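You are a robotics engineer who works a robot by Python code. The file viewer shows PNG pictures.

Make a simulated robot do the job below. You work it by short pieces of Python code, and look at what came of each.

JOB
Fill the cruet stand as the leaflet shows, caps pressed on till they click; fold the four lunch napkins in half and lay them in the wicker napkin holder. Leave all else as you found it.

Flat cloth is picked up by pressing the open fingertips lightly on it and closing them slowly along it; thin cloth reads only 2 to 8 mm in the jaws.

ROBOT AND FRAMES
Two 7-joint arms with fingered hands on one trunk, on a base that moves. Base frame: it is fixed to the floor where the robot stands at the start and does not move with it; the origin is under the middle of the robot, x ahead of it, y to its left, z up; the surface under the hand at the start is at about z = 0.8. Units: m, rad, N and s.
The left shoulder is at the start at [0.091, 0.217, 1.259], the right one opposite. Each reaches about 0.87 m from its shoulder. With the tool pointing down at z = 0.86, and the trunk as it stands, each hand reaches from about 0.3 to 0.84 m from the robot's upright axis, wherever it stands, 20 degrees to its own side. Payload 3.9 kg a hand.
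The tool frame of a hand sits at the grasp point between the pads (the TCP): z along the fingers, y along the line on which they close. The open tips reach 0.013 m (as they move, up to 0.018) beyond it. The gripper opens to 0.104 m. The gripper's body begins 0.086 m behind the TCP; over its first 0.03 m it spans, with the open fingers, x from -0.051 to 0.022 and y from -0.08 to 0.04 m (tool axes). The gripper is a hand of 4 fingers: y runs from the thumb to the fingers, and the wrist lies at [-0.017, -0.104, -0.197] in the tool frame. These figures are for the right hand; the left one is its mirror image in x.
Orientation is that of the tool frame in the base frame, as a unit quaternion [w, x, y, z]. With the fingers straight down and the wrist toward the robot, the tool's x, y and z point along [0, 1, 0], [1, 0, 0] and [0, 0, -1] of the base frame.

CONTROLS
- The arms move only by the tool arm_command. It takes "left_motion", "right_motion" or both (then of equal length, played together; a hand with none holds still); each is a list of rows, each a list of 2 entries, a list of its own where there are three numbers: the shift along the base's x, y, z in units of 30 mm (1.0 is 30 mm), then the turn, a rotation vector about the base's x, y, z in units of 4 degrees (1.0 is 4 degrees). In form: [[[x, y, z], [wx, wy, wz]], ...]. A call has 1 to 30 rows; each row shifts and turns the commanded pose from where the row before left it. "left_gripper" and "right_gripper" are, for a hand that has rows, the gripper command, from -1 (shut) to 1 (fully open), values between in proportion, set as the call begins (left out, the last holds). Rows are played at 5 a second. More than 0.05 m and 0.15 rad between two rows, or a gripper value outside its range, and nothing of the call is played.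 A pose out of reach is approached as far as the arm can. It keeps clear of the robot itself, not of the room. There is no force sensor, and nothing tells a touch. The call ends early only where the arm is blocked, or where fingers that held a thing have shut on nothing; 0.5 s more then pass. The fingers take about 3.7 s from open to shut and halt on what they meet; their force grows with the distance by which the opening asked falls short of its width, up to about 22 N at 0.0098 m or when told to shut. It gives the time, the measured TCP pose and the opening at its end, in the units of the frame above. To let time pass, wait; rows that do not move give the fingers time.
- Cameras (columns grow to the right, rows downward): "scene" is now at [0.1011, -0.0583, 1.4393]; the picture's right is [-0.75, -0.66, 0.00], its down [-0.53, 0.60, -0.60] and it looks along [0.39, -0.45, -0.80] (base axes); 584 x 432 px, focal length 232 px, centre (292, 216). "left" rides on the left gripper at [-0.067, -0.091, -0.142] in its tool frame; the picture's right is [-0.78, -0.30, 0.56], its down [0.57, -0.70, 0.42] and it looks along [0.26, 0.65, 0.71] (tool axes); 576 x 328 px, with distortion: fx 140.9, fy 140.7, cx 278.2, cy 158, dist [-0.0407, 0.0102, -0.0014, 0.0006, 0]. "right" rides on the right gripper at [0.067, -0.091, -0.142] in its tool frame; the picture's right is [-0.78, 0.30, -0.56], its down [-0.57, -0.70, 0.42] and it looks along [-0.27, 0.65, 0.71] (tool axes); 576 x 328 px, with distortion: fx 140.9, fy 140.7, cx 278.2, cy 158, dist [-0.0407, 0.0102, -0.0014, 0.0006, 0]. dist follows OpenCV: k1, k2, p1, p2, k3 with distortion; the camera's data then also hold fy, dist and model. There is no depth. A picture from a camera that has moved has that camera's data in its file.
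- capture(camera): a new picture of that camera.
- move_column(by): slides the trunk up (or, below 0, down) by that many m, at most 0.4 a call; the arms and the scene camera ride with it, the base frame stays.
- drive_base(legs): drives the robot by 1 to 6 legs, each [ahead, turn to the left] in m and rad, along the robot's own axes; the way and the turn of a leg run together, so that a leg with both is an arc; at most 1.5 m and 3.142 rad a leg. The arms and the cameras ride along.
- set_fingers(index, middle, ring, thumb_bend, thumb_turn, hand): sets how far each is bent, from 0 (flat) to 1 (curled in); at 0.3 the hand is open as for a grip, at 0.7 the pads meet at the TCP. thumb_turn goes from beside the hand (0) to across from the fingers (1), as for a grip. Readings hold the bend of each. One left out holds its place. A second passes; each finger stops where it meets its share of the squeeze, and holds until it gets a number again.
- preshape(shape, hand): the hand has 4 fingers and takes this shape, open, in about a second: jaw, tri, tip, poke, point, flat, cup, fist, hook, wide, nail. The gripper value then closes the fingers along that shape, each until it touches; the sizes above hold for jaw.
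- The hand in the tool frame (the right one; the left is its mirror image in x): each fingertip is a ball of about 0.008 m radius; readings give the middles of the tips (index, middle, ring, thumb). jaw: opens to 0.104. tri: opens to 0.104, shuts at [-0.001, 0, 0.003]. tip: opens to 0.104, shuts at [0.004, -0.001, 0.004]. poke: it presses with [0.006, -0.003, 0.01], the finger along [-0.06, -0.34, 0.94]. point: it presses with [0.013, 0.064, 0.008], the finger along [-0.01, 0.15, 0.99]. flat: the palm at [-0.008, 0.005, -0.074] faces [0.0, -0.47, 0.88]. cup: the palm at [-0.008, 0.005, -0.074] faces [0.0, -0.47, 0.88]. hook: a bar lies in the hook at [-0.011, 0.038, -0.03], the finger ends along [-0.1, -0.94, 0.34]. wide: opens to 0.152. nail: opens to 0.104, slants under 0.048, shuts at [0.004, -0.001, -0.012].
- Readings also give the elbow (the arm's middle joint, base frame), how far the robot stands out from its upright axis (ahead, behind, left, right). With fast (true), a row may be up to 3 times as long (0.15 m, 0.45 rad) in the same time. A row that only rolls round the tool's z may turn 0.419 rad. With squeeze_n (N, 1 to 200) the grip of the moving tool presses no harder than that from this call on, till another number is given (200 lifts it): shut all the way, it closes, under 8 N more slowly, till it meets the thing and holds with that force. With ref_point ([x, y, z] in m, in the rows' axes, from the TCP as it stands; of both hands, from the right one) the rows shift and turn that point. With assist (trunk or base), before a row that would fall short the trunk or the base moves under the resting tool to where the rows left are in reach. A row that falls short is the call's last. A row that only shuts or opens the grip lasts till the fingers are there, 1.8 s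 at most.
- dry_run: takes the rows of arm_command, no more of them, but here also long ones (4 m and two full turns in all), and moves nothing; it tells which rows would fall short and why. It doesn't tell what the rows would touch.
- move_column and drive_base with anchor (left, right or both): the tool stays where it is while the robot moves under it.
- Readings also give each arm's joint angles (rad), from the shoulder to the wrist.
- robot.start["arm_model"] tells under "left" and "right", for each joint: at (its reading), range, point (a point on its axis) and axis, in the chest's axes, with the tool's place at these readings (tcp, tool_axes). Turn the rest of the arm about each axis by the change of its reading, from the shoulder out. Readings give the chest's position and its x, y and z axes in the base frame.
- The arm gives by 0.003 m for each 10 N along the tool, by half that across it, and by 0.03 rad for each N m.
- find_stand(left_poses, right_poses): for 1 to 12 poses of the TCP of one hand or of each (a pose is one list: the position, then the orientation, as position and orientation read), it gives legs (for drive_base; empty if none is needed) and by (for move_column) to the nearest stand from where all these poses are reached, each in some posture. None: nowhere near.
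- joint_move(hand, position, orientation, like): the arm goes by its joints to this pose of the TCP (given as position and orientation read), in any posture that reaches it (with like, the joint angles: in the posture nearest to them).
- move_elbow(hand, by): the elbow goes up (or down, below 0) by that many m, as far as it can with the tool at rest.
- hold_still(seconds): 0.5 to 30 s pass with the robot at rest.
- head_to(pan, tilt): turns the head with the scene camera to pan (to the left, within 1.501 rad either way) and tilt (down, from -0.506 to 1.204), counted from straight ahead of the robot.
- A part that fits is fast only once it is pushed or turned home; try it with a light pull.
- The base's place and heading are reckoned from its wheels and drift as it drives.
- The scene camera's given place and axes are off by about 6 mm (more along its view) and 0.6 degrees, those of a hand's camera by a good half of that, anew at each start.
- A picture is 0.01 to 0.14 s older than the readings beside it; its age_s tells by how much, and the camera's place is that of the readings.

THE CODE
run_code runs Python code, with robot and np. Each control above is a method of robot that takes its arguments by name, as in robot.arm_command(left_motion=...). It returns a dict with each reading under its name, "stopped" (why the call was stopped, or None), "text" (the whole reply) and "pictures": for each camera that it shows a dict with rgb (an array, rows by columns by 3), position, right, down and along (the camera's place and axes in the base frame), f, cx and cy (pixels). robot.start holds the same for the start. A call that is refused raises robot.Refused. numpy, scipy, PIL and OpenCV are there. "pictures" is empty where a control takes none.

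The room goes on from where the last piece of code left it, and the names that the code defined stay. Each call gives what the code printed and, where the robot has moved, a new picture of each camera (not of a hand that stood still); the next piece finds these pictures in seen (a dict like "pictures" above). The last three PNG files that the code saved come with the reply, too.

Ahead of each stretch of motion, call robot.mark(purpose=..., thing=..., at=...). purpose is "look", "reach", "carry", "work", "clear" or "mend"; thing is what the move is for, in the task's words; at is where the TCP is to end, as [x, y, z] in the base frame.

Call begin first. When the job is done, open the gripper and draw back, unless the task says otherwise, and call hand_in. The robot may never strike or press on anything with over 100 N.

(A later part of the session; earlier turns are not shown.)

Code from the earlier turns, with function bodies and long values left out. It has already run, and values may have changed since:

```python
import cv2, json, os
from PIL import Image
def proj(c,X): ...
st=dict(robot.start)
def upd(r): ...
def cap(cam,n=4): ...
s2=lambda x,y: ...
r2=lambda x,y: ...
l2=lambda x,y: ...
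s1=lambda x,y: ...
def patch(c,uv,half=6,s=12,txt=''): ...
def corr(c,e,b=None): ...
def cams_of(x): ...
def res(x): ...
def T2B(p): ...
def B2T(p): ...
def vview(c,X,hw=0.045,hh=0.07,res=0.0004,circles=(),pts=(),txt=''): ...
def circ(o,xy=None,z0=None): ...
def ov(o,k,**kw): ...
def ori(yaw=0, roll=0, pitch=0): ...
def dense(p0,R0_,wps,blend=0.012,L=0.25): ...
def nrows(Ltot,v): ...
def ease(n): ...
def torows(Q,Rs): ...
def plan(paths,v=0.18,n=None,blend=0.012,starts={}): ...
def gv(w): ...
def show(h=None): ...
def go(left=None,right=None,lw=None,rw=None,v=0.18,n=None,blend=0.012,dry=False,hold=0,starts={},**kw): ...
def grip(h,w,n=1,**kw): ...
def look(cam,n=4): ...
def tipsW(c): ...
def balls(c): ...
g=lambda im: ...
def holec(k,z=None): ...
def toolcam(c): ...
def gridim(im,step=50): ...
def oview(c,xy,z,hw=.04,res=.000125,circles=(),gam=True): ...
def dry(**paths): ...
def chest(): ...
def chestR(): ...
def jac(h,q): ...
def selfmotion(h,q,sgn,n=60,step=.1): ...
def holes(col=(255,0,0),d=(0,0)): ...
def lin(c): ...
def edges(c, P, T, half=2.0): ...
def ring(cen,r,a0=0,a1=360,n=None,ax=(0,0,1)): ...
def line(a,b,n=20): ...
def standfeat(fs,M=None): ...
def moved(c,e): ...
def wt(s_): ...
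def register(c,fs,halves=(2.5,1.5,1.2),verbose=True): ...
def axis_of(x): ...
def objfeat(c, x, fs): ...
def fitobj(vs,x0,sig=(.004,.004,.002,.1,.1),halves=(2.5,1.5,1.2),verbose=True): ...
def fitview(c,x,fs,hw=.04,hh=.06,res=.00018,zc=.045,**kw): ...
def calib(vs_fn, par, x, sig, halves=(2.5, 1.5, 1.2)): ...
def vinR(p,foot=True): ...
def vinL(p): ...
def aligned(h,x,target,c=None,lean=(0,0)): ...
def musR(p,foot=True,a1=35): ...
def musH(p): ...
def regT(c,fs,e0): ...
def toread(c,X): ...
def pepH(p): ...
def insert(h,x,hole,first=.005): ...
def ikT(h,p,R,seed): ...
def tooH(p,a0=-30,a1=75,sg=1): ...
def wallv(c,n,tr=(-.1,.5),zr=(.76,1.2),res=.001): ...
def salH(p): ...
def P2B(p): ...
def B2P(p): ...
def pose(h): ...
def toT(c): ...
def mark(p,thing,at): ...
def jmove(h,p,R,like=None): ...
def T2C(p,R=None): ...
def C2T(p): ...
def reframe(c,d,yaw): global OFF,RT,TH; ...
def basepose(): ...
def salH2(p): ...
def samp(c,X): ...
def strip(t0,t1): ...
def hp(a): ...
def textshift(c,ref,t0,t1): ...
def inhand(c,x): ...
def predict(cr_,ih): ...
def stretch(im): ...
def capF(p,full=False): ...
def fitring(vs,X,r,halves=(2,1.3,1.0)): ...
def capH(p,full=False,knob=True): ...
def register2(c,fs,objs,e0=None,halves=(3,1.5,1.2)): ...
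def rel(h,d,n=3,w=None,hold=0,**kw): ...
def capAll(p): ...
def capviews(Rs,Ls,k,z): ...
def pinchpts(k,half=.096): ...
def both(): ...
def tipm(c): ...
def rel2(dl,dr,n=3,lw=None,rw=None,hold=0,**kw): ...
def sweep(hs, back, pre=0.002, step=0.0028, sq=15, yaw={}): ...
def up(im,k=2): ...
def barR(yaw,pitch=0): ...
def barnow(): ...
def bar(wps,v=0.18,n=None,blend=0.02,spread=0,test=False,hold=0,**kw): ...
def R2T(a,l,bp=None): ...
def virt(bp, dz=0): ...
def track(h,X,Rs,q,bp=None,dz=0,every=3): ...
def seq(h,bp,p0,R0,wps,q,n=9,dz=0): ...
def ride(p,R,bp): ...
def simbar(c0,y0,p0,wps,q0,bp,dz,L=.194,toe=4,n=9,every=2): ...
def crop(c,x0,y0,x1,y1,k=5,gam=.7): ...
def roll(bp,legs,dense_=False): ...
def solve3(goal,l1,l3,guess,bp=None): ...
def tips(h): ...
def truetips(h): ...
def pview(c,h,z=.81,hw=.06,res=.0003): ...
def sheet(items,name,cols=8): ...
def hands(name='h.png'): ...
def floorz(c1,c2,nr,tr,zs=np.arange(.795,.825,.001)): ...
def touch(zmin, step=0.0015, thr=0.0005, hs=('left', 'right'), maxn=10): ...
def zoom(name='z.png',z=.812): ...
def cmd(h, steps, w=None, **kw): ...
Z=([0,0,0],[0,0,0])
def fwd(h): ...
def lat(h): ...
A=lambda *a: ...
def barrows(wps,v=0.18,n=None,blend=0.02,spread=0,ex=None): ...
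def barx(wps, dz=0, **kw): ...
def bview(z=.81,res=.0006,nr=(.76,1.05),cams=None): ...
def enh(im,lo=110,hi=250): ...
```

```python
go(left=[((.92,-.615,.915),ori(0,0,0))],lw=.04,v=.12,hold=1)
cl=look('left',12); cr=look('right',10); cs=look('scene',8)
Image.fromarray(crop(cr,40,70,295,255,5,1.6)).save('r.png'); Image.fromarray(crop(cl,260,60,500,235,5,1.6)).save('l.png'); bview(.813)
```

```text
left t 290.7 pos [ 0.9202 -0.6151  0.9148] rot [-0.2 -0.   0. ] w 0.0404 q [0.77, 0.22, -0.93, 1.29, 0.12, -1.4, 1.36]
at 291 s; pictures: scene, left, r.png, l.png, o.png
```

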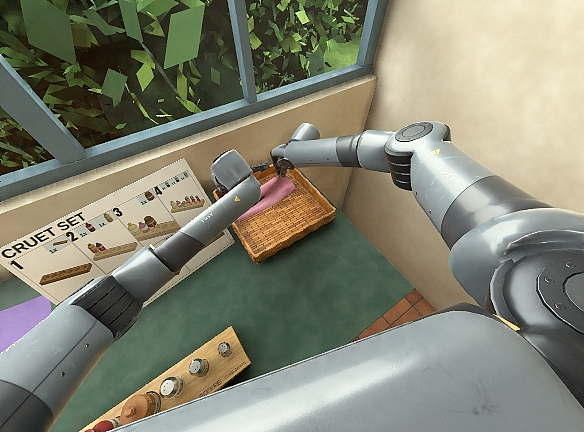

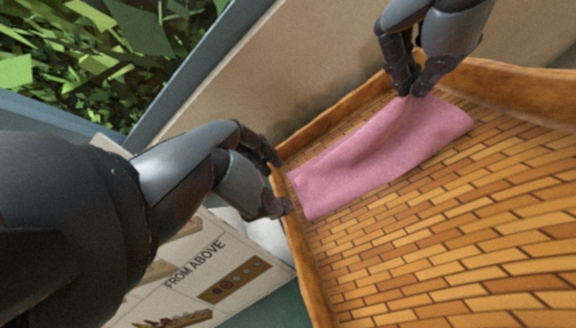

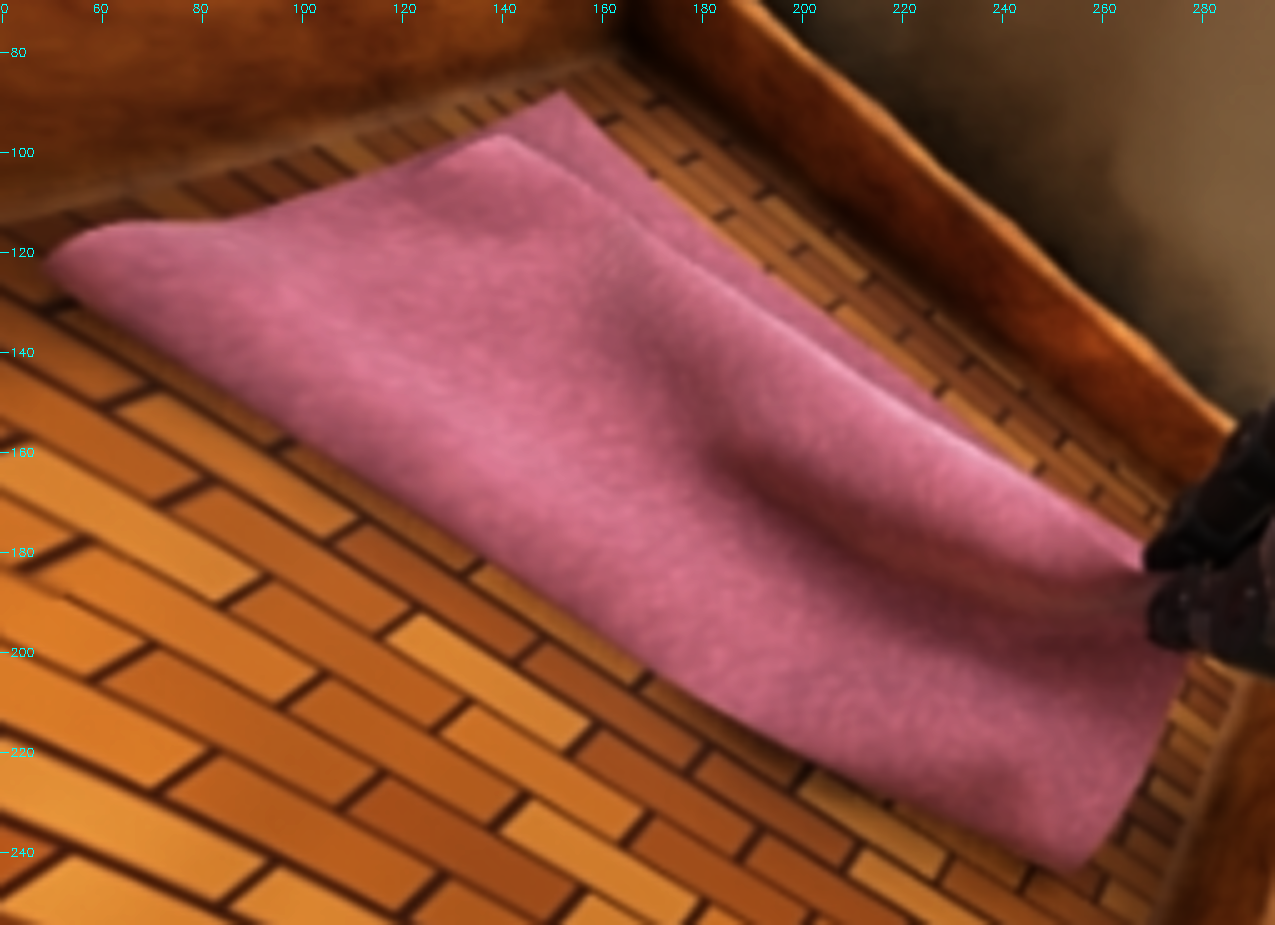

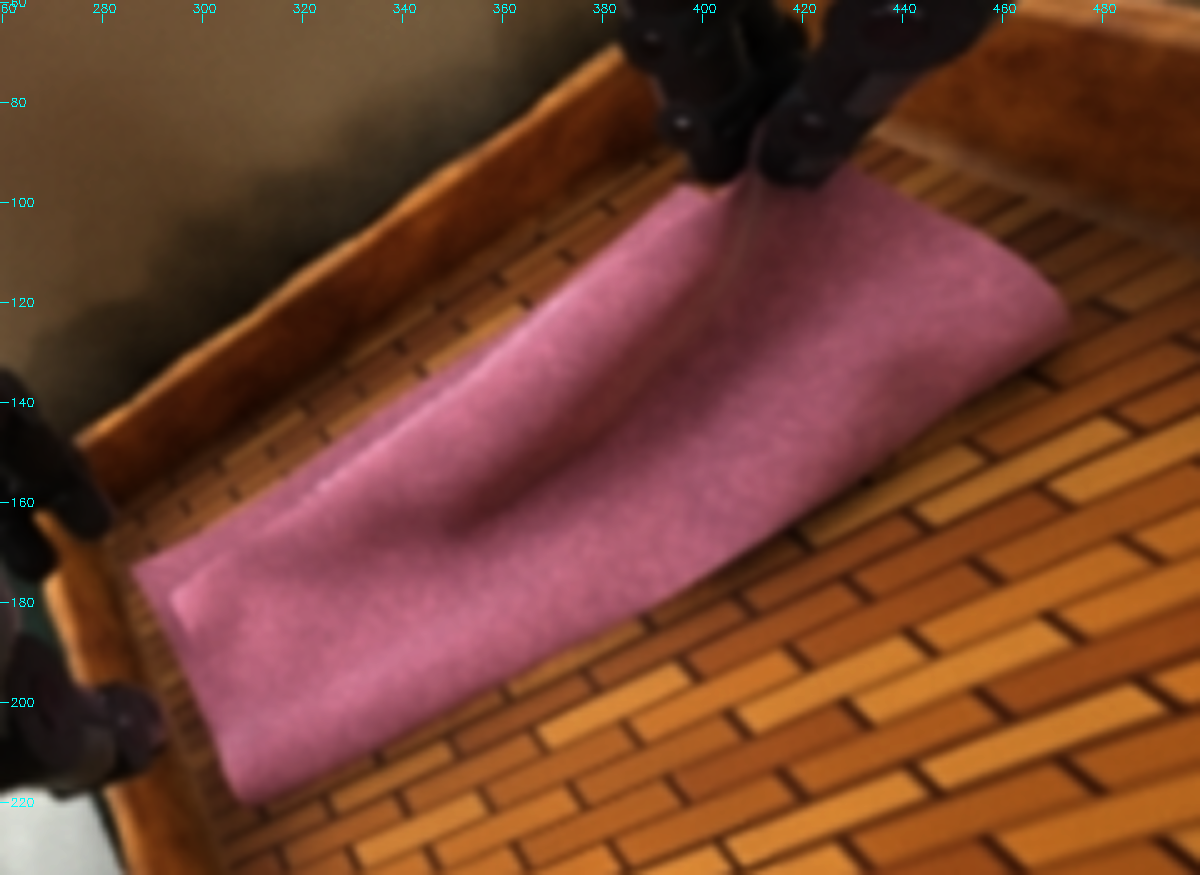

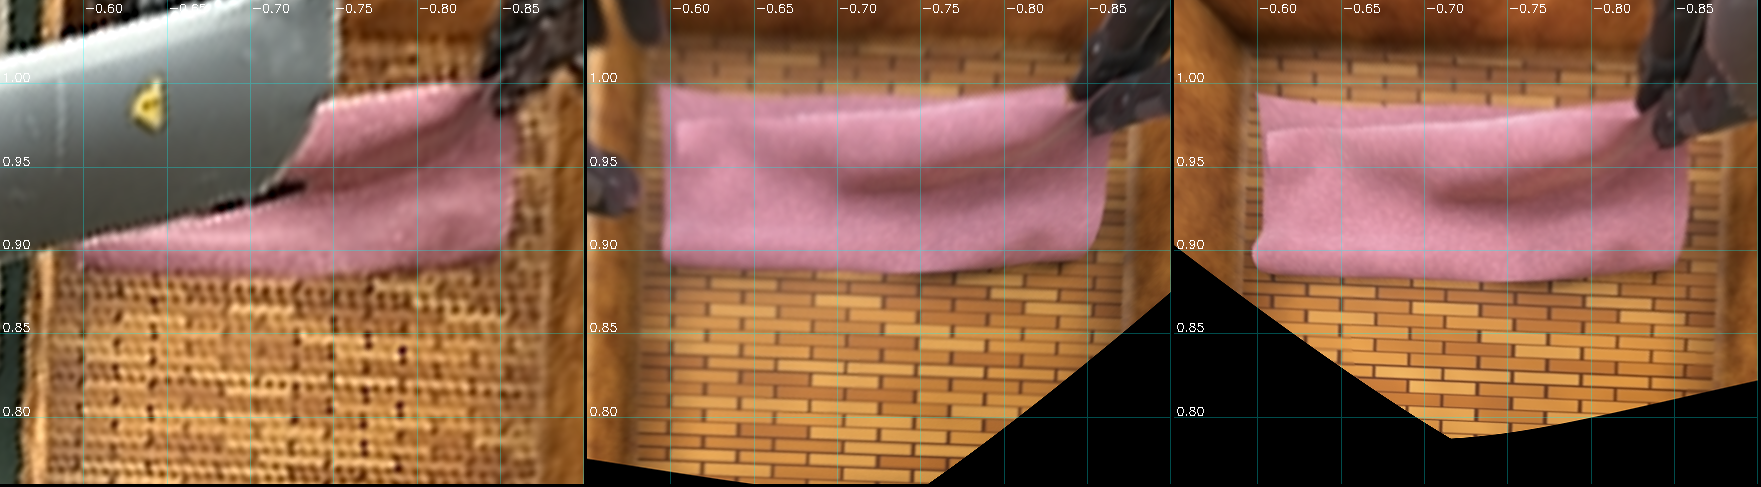

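```python
go(right=[((.975,-.822,.868),ori(3,0,-25)),((.968,-.822,.842),ori(3,0,-25)),((.956,-.822,.830),ori(3,0,-22))],v=.07,blend=.004,hold=1)
cl,cr=both(); hands('h0.png')
mark('clear','pink napkin',(.92,-.83,.92))
grip('right',.04,7)
go(right=[((.945,-.824,.865),ori(3,0,-18)),((.92,-.83,.915),ori(0,0,-8))],v=.15,hold=1)
cl=look('left',12); cr=look('right',10); cs=look('scene',8)
sheet([crop(cl,270,80,490,235,4,1.6),crop(cr,60,80,280,235,4,1.6)],'h.png',2); bview(.81)
```

```text
right t 294.0 pos [ 0.9559 -0.8207  0.8298] rot [  0.5 -21.8   3.2] w 0.0 q [0.73, 0.52, -1.07, 0.84, 0.32, -0.06, 0.78]
right t 296.3 w 0.0404 [[0.0092, 0.0282, 0.0034], [-0.0106, 0.028, 0.0039], [-0.0301, -0.0064, -0.0539], [-0.0005, -0.0287, 0.0021]]
right t 297.7 pos [ 0.9195 -0.831   0.9148] rot [-0.3 -8.1 -0.3] w 0.0408 q [1.02, 0.91, -1.43, 1.37, 0.74, -0.44, 0.87]
at 298 s; pictures: scene, right, h0.png, h.png, o.png
```

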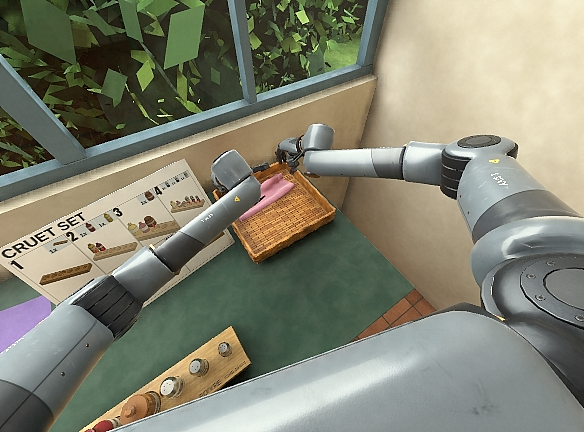

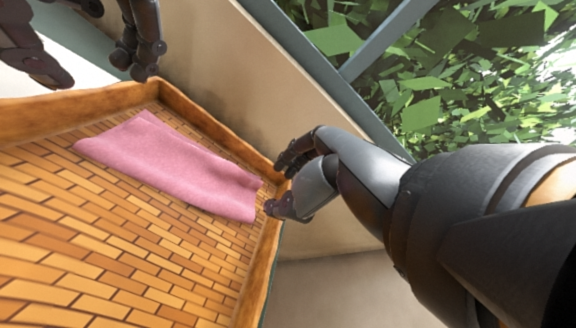

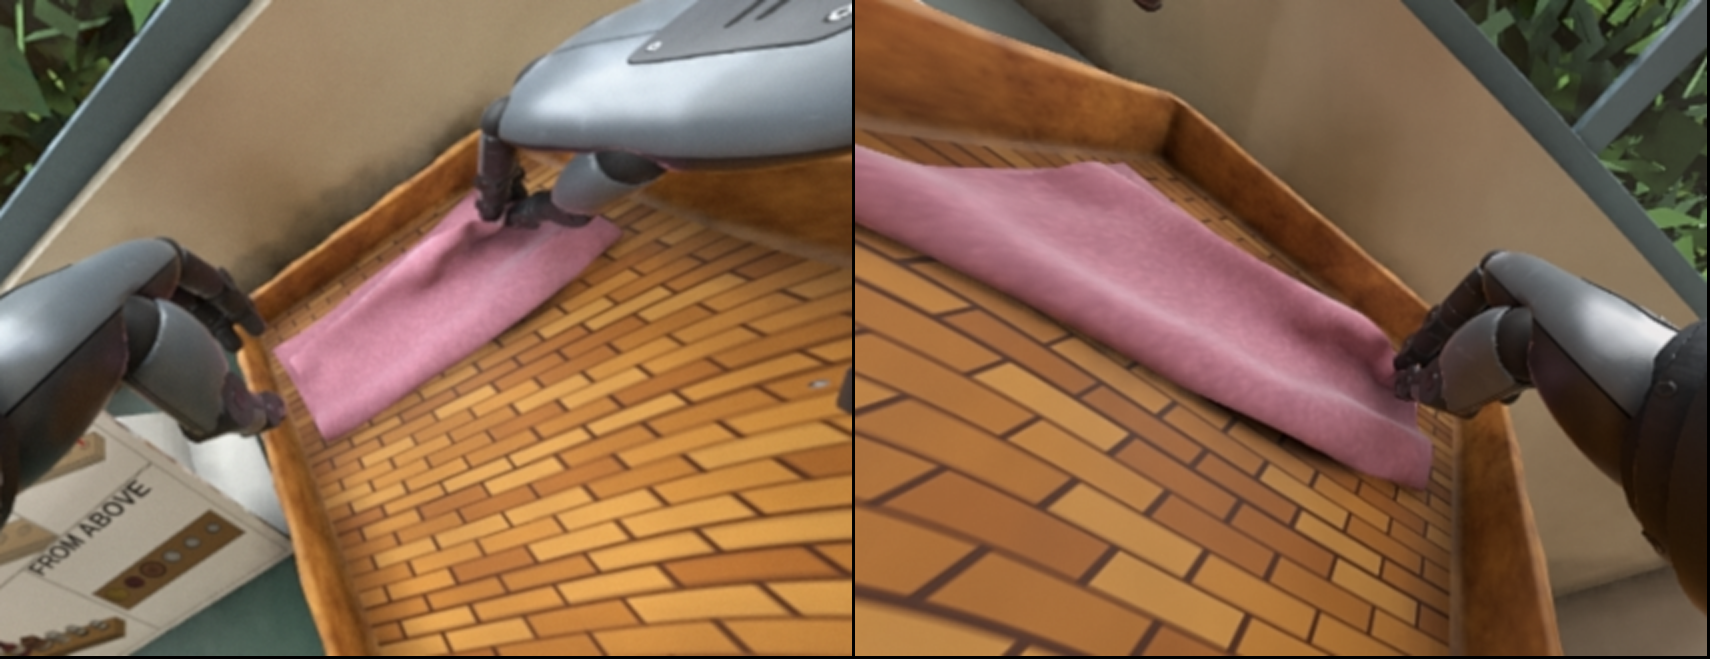

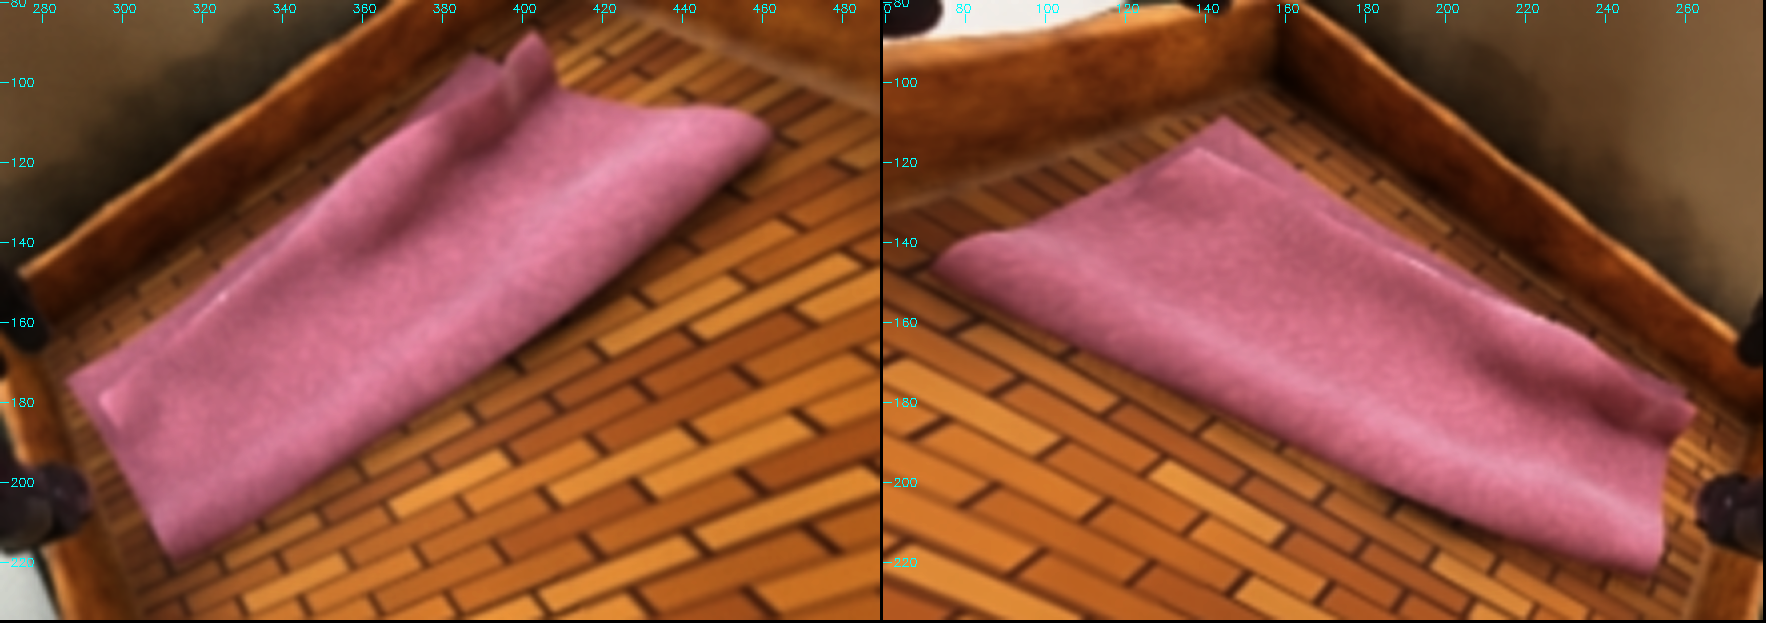

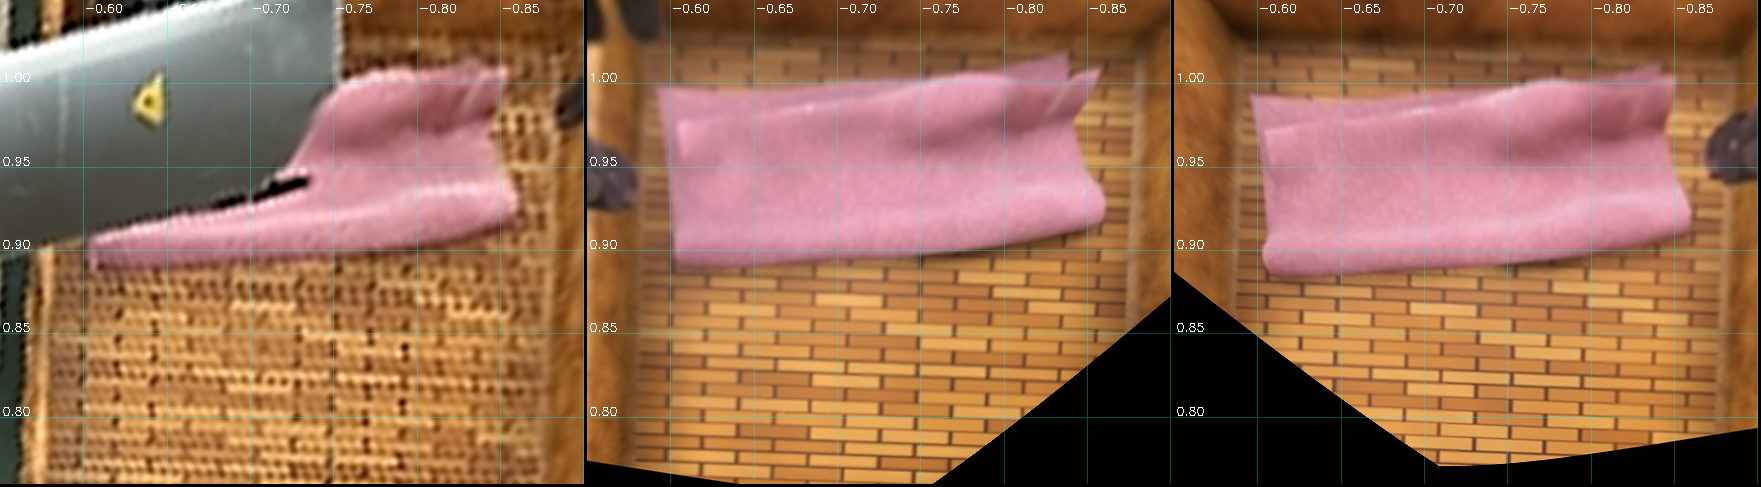

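```python
def pinkmask(c,k=4):
    im=cv2.resize(c['rgb'],None,fx=k,fy=k,interpolation=cv2.INTER_CUBIC).astype(float); return (im[...,2]/(im[...,1]+1)>1.0)&(im[...,0]/(im[...,1]+1)>1.2)
def side(c,t,nr=(.87,1.03),zr=(.785,.865),res=.0002):
    ns=np.arange(*nr,res); zs=np.arange(zr[1],zr[0],-res)
    X=np.stack([ns[None]+0*zs[:,None],np.full((len(zs),len(ns)),t),zs[:,None]+0*ns[None]],-1); uv=proj(c,X).astype(np.float32)
    im=cv2.remap(c['rgb'],uv[...,0],uv[...,1],cv2.INTER_CUBIC); im=(255*(im/255.)**1.5).astype(np.uint8).copy()
    for n_ in np.arange(.88,1.03,.02): x=int((n_-nr[0])/res); cv2.line(im,(x,0),(x,im.shape[0]),(0,200,200),1); cv2.putText(im,'%.2f'%n_,(x+2,12),0,.4,(255,255,255),1)
    for z in np.arange(.79,.865,.01): y=int((zr[1]-z)/res); cv2.line(im,(0,y),(im.shape[1],y),(0,200,200),1); cv2.putText(im,'%.2f'%z,(2,y-2),0,.4,(255,255,255),1)
    return im
sheet([side(cr,-.603),side(cl,-.838),side(cs,-.603),side(cs,-.838)],'p.png',2)
```

```text
at 298 s; pictures: p.png
```

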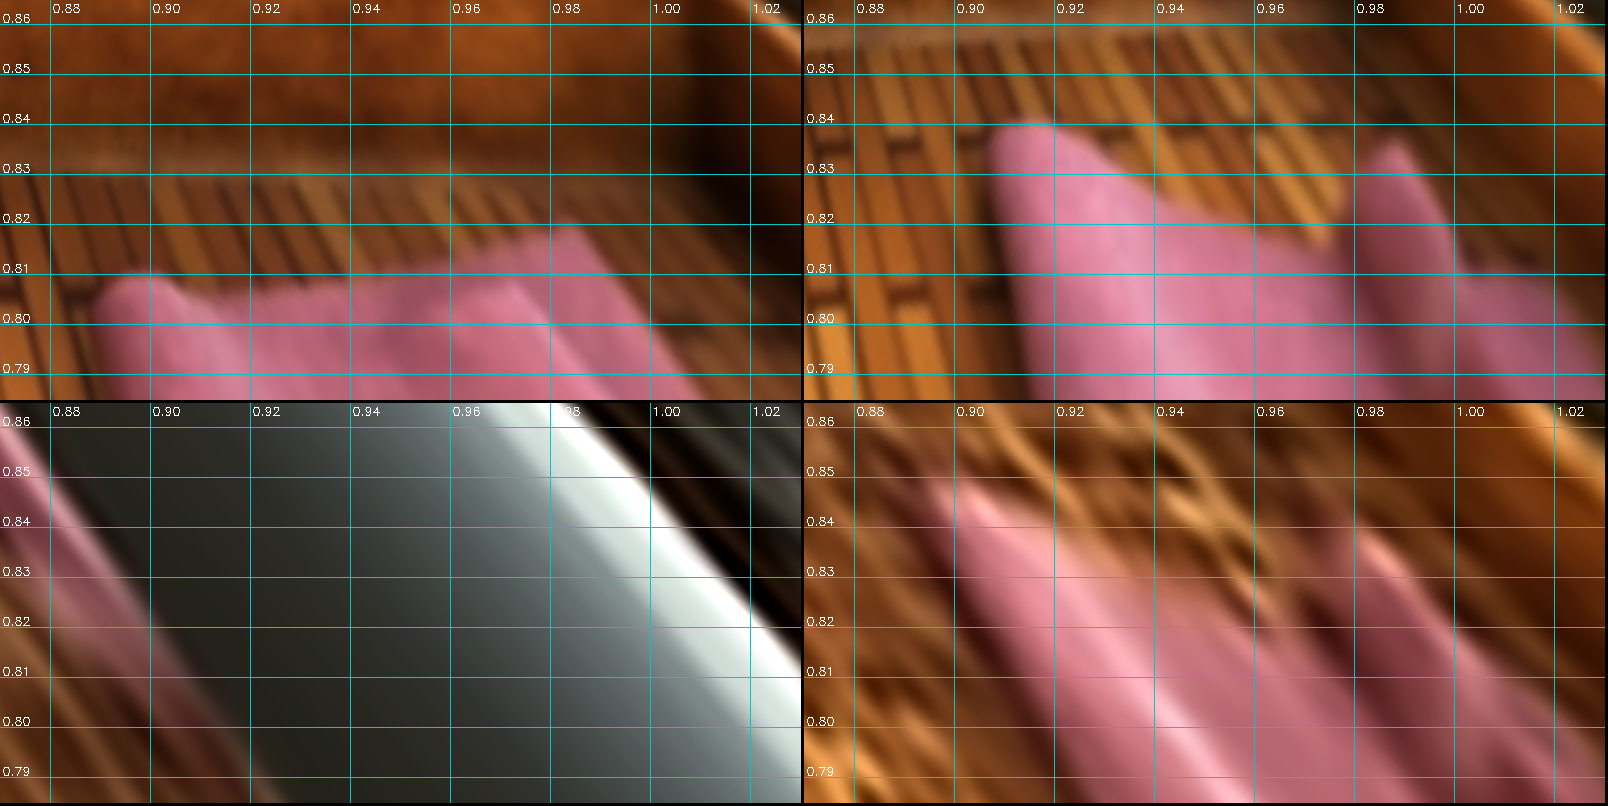

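```python
mark('mend','pink napkin',(.977,-.826,.827))
go(right=[((.968,-.826,.872),ori(6,0,-10)),((.976,-.826,.827),ori(6,0,-10))],rw=.03,v=.12,hold=1)
cl,cr=both(); sheet([vview(c,(.983,-.826,.825),.05,.035,.0002) for c in(cl,cr)],'z.png',2)
```

```text
right t 299.5 pos [ 0.9793 -0.825   0.8398] rot [  0.4 -12.4   6.1] w 0.0292 q [1.07, 0.39, -1.35, 0.53, 1.76, -0.27, -0.35]
at 299 s; pictures: scene, right, left, z.png
```

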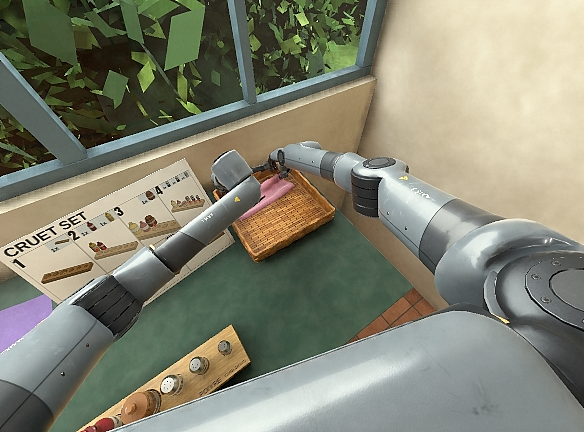

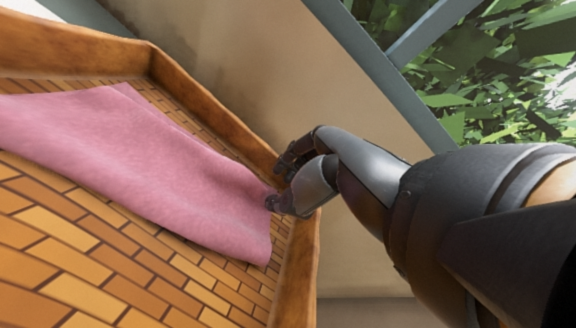

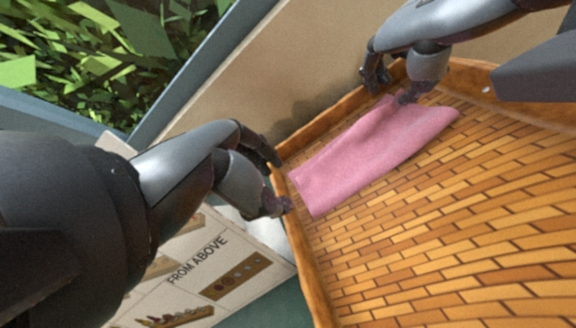

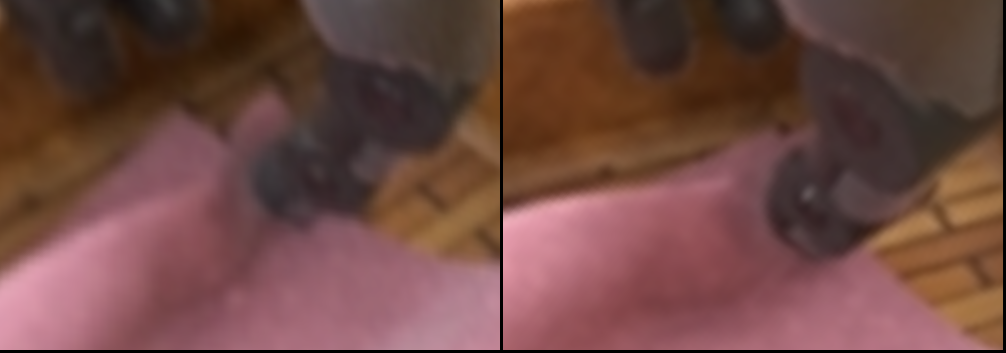

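```python
r=robot.capture(camera='scene'); upd(r); print(r['text'][:1500]); show('right')
cs2=look('scene',6); sheet([crop(cs,200,130,350,275,5,.9),crop(cs2,200,130,350,275,5,.9)],'s.png',2)
Image.fromarray(crop(cl,330,20,470,130,8,.7)).save('l.png')
```

```text
taken
right t 299.5 pos [ 0.9793 -0.825   0.8398] rot [  0.4 -12.4   6.1] w 0.0292 q [1.07, 0.39, -1.35, 0.53, 1.76, -0.27, -0.35]
at 299 s; pictures: s.png, l.png
```

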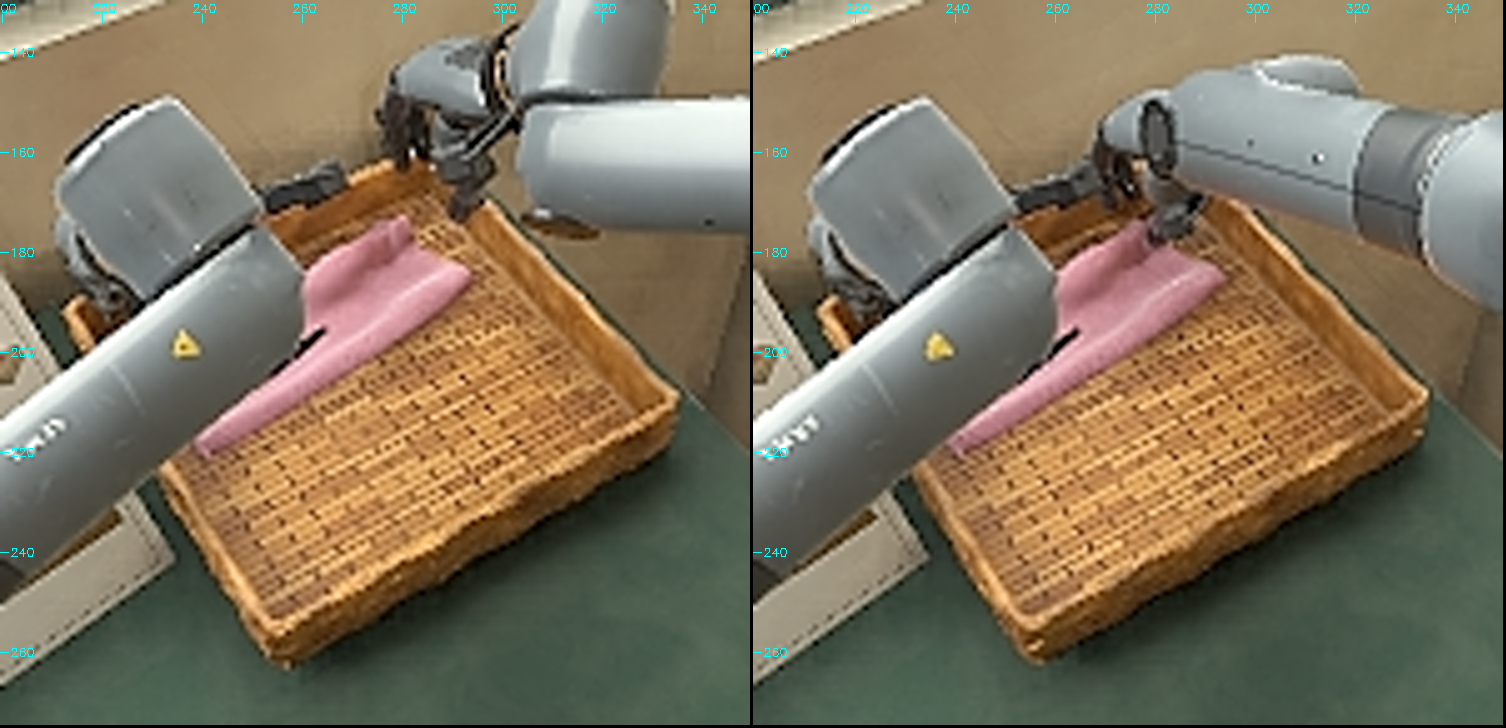

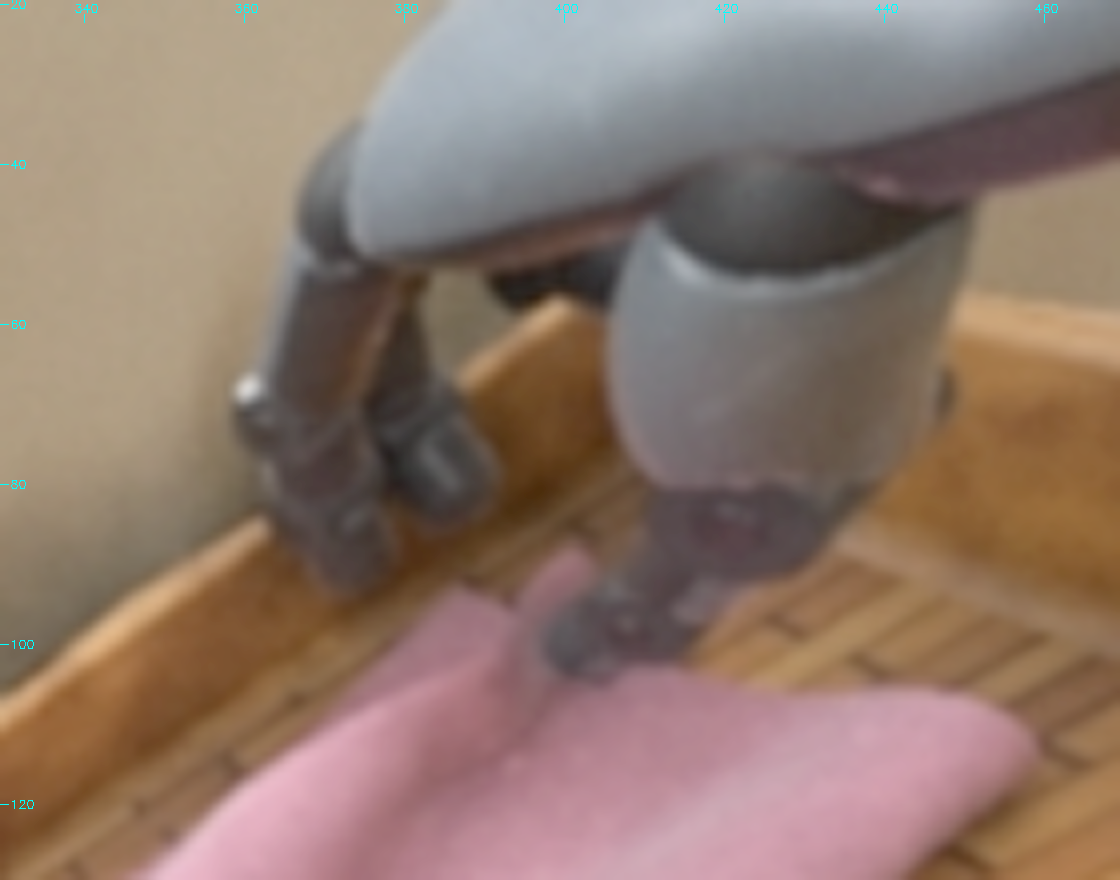

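```python
upd(robot.arm_command(**cmd('right',[([-.004,0,.014],[0,0,0]),([-.008,0,.002],[0,0,0]),Z],.024))); show('right')
cl,cr=both(); Image.fromarray(crop(cl,330,20,470,130,8,.7)).save('l.png')
```

```text
right t 300.8 pos [ 0.9647 -0.8254  0.8436] rot [  0.6 -10.1   5.9] w 0.0228 q [1.17, 0.57, -1.77, 0.85, 1.46, -0.11, 0.34]
at 301 s; pictures: scene, right, left, l.png
```

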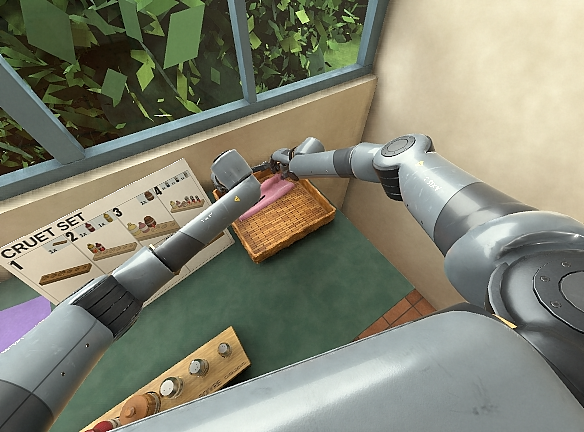

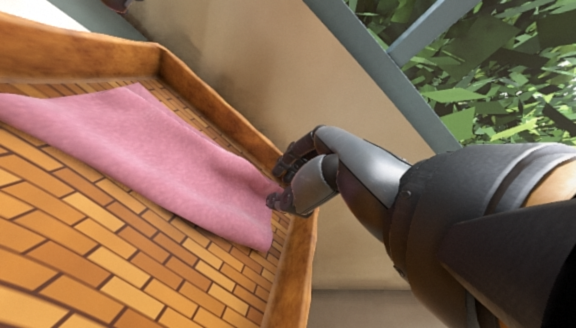

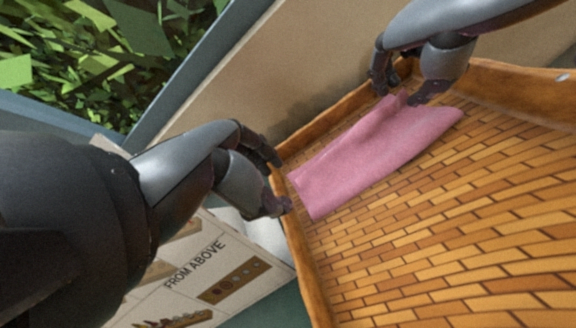

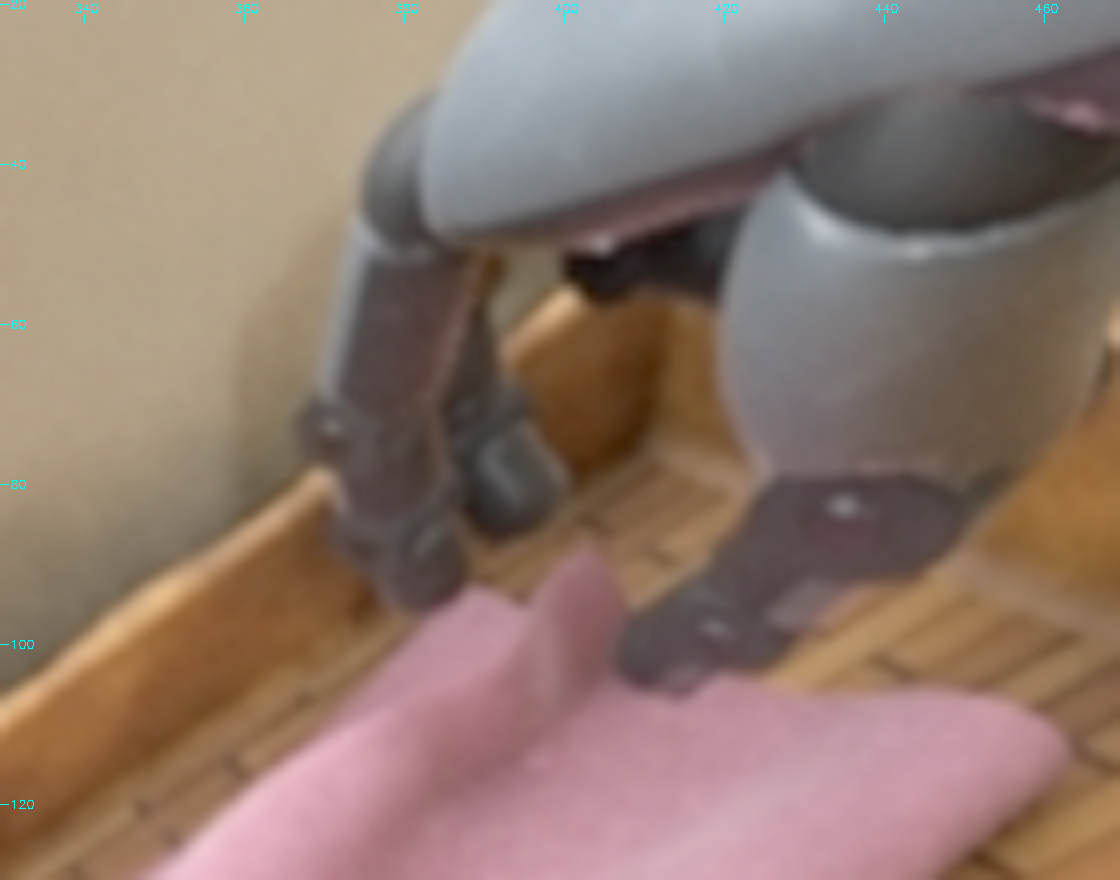

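```python
p=rel('right',[0,0,-.014],n=3,hold=1); show('right')
if pose('right')[0][2]<.832:
    grip('right',0,7,squeeze_n=22); show('right')
cl,cr=both(); Image.fromarray(crop(cl,330,20,470,130,8,.7)).save('l.png')
```

```text
right t 301.8 pos [ 0.9641 -0.8249  0.8294] rot [  0.7 -10.1   5.9] w 0.0228 q [1.13, 0.52, -1.68, 0.77, 1.62, -0.14, 0.1]
right t 304.1 w 0.0 [[0.007, 0.0032, 0.0039], [-0.0107, 0.0033, 0.0037], [-0.029, -0.0067, -0.0616], [-0.0009, -0.0087, 0.0046]]
right t 304.1 pos [ 0.9642 -0.8249  0.8296] rot [  0.6 -10.1   5.9] w 0.0 q [1.13, 0.52, -1.68, 0.77, 1.61, -0.14, 0.1]
at 304 s; pictures: scene, right, l.png
```

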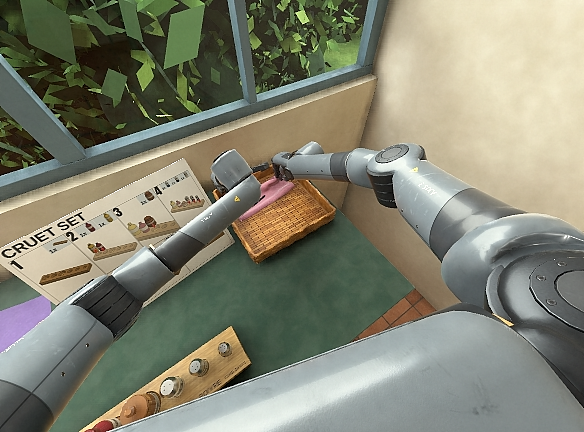

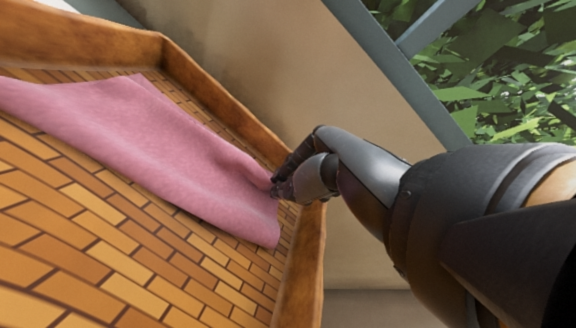

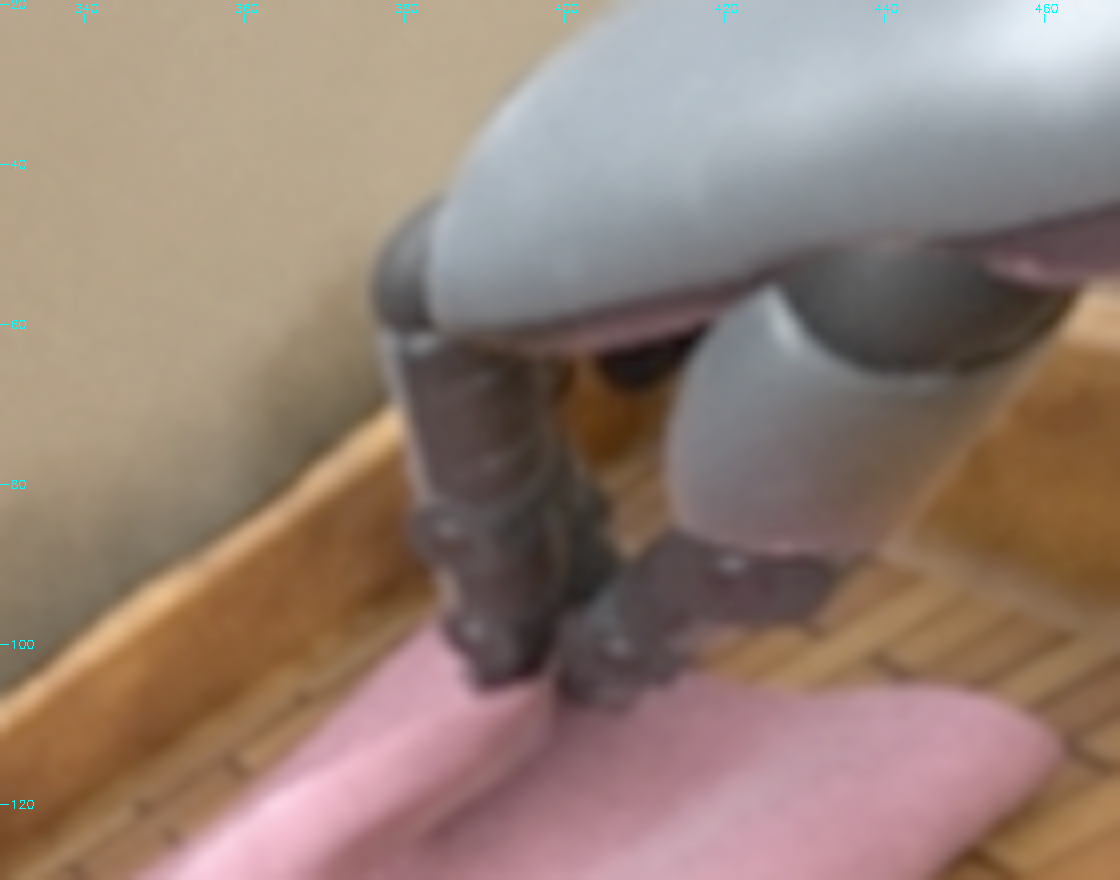

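```python
go(right=[((.955,-.825,.865),ori(4,0,-6)),((.925,-.825,.90),ori(2,0,-2))],v=.08,hold=1)
cl=look('left',10); cr=look('right',8)
sheet([crop(cl,270,50,490,235,4,1.4),crop(cr,60,60,290,245,4,1.4)],'h.png',2); bview(.81,cams=(cl,cr))
```

```text
right t 306.1 pos [ 0.9257 -0.825   0.8997] rot [ 0.3 -1.8  2.2] w 0.0 q [1.26, 0.83, -1.76, 1.25, 1.13, -0.35, 0.74]
at 306 s; pictures: scene, right, h.png, o.png
```

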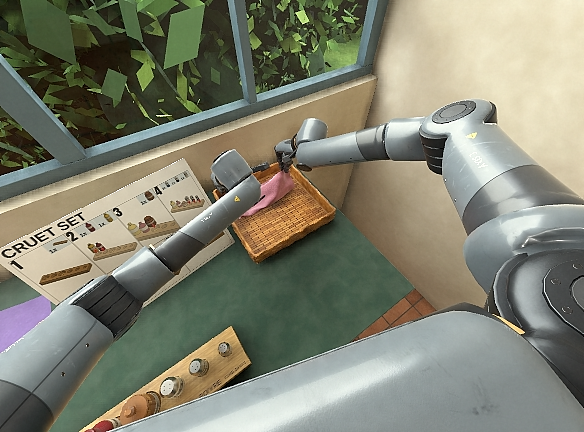

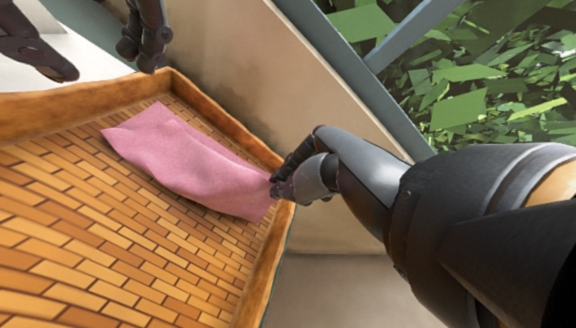

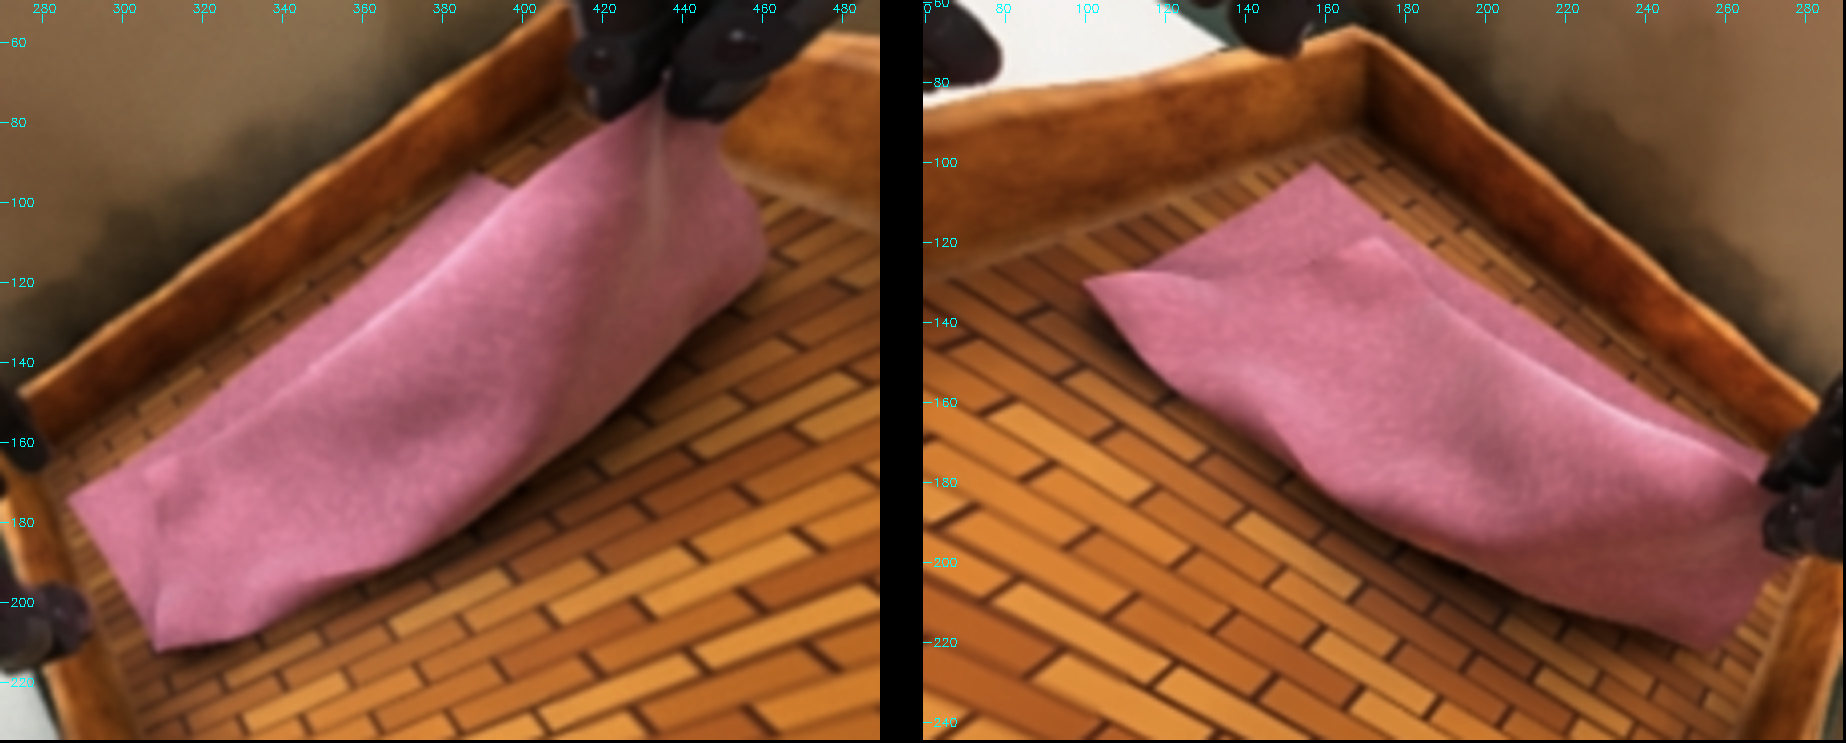

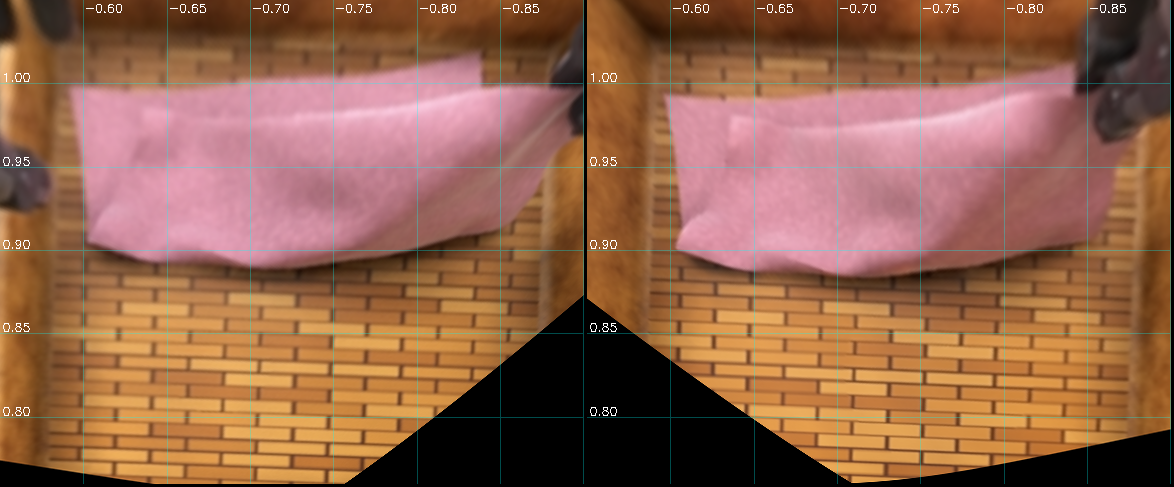

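```python
go(right=[((.925,-.82,.965),ori(2,0,-2))],v=.08,hold=1)
cl=look('left',10); cr=look('right',8)
sheet([crop(cl,270,10,500,235,4,1.4),crop(cr,80,60,290,245,4,1.4)],'h.png',2); bview(.81,cams=(cl,cr))
```

```text
right t 307.5 pos [ 0.9243 -0.8205  0.9649] rot [ 0.2 -1.9  2. ] w 0.0 q [1.37, 0.94, -1.75, 1.41, 1.19, -0.44, 0.73]
at 308 s; pictures: scene, right, h.png, o.png
```

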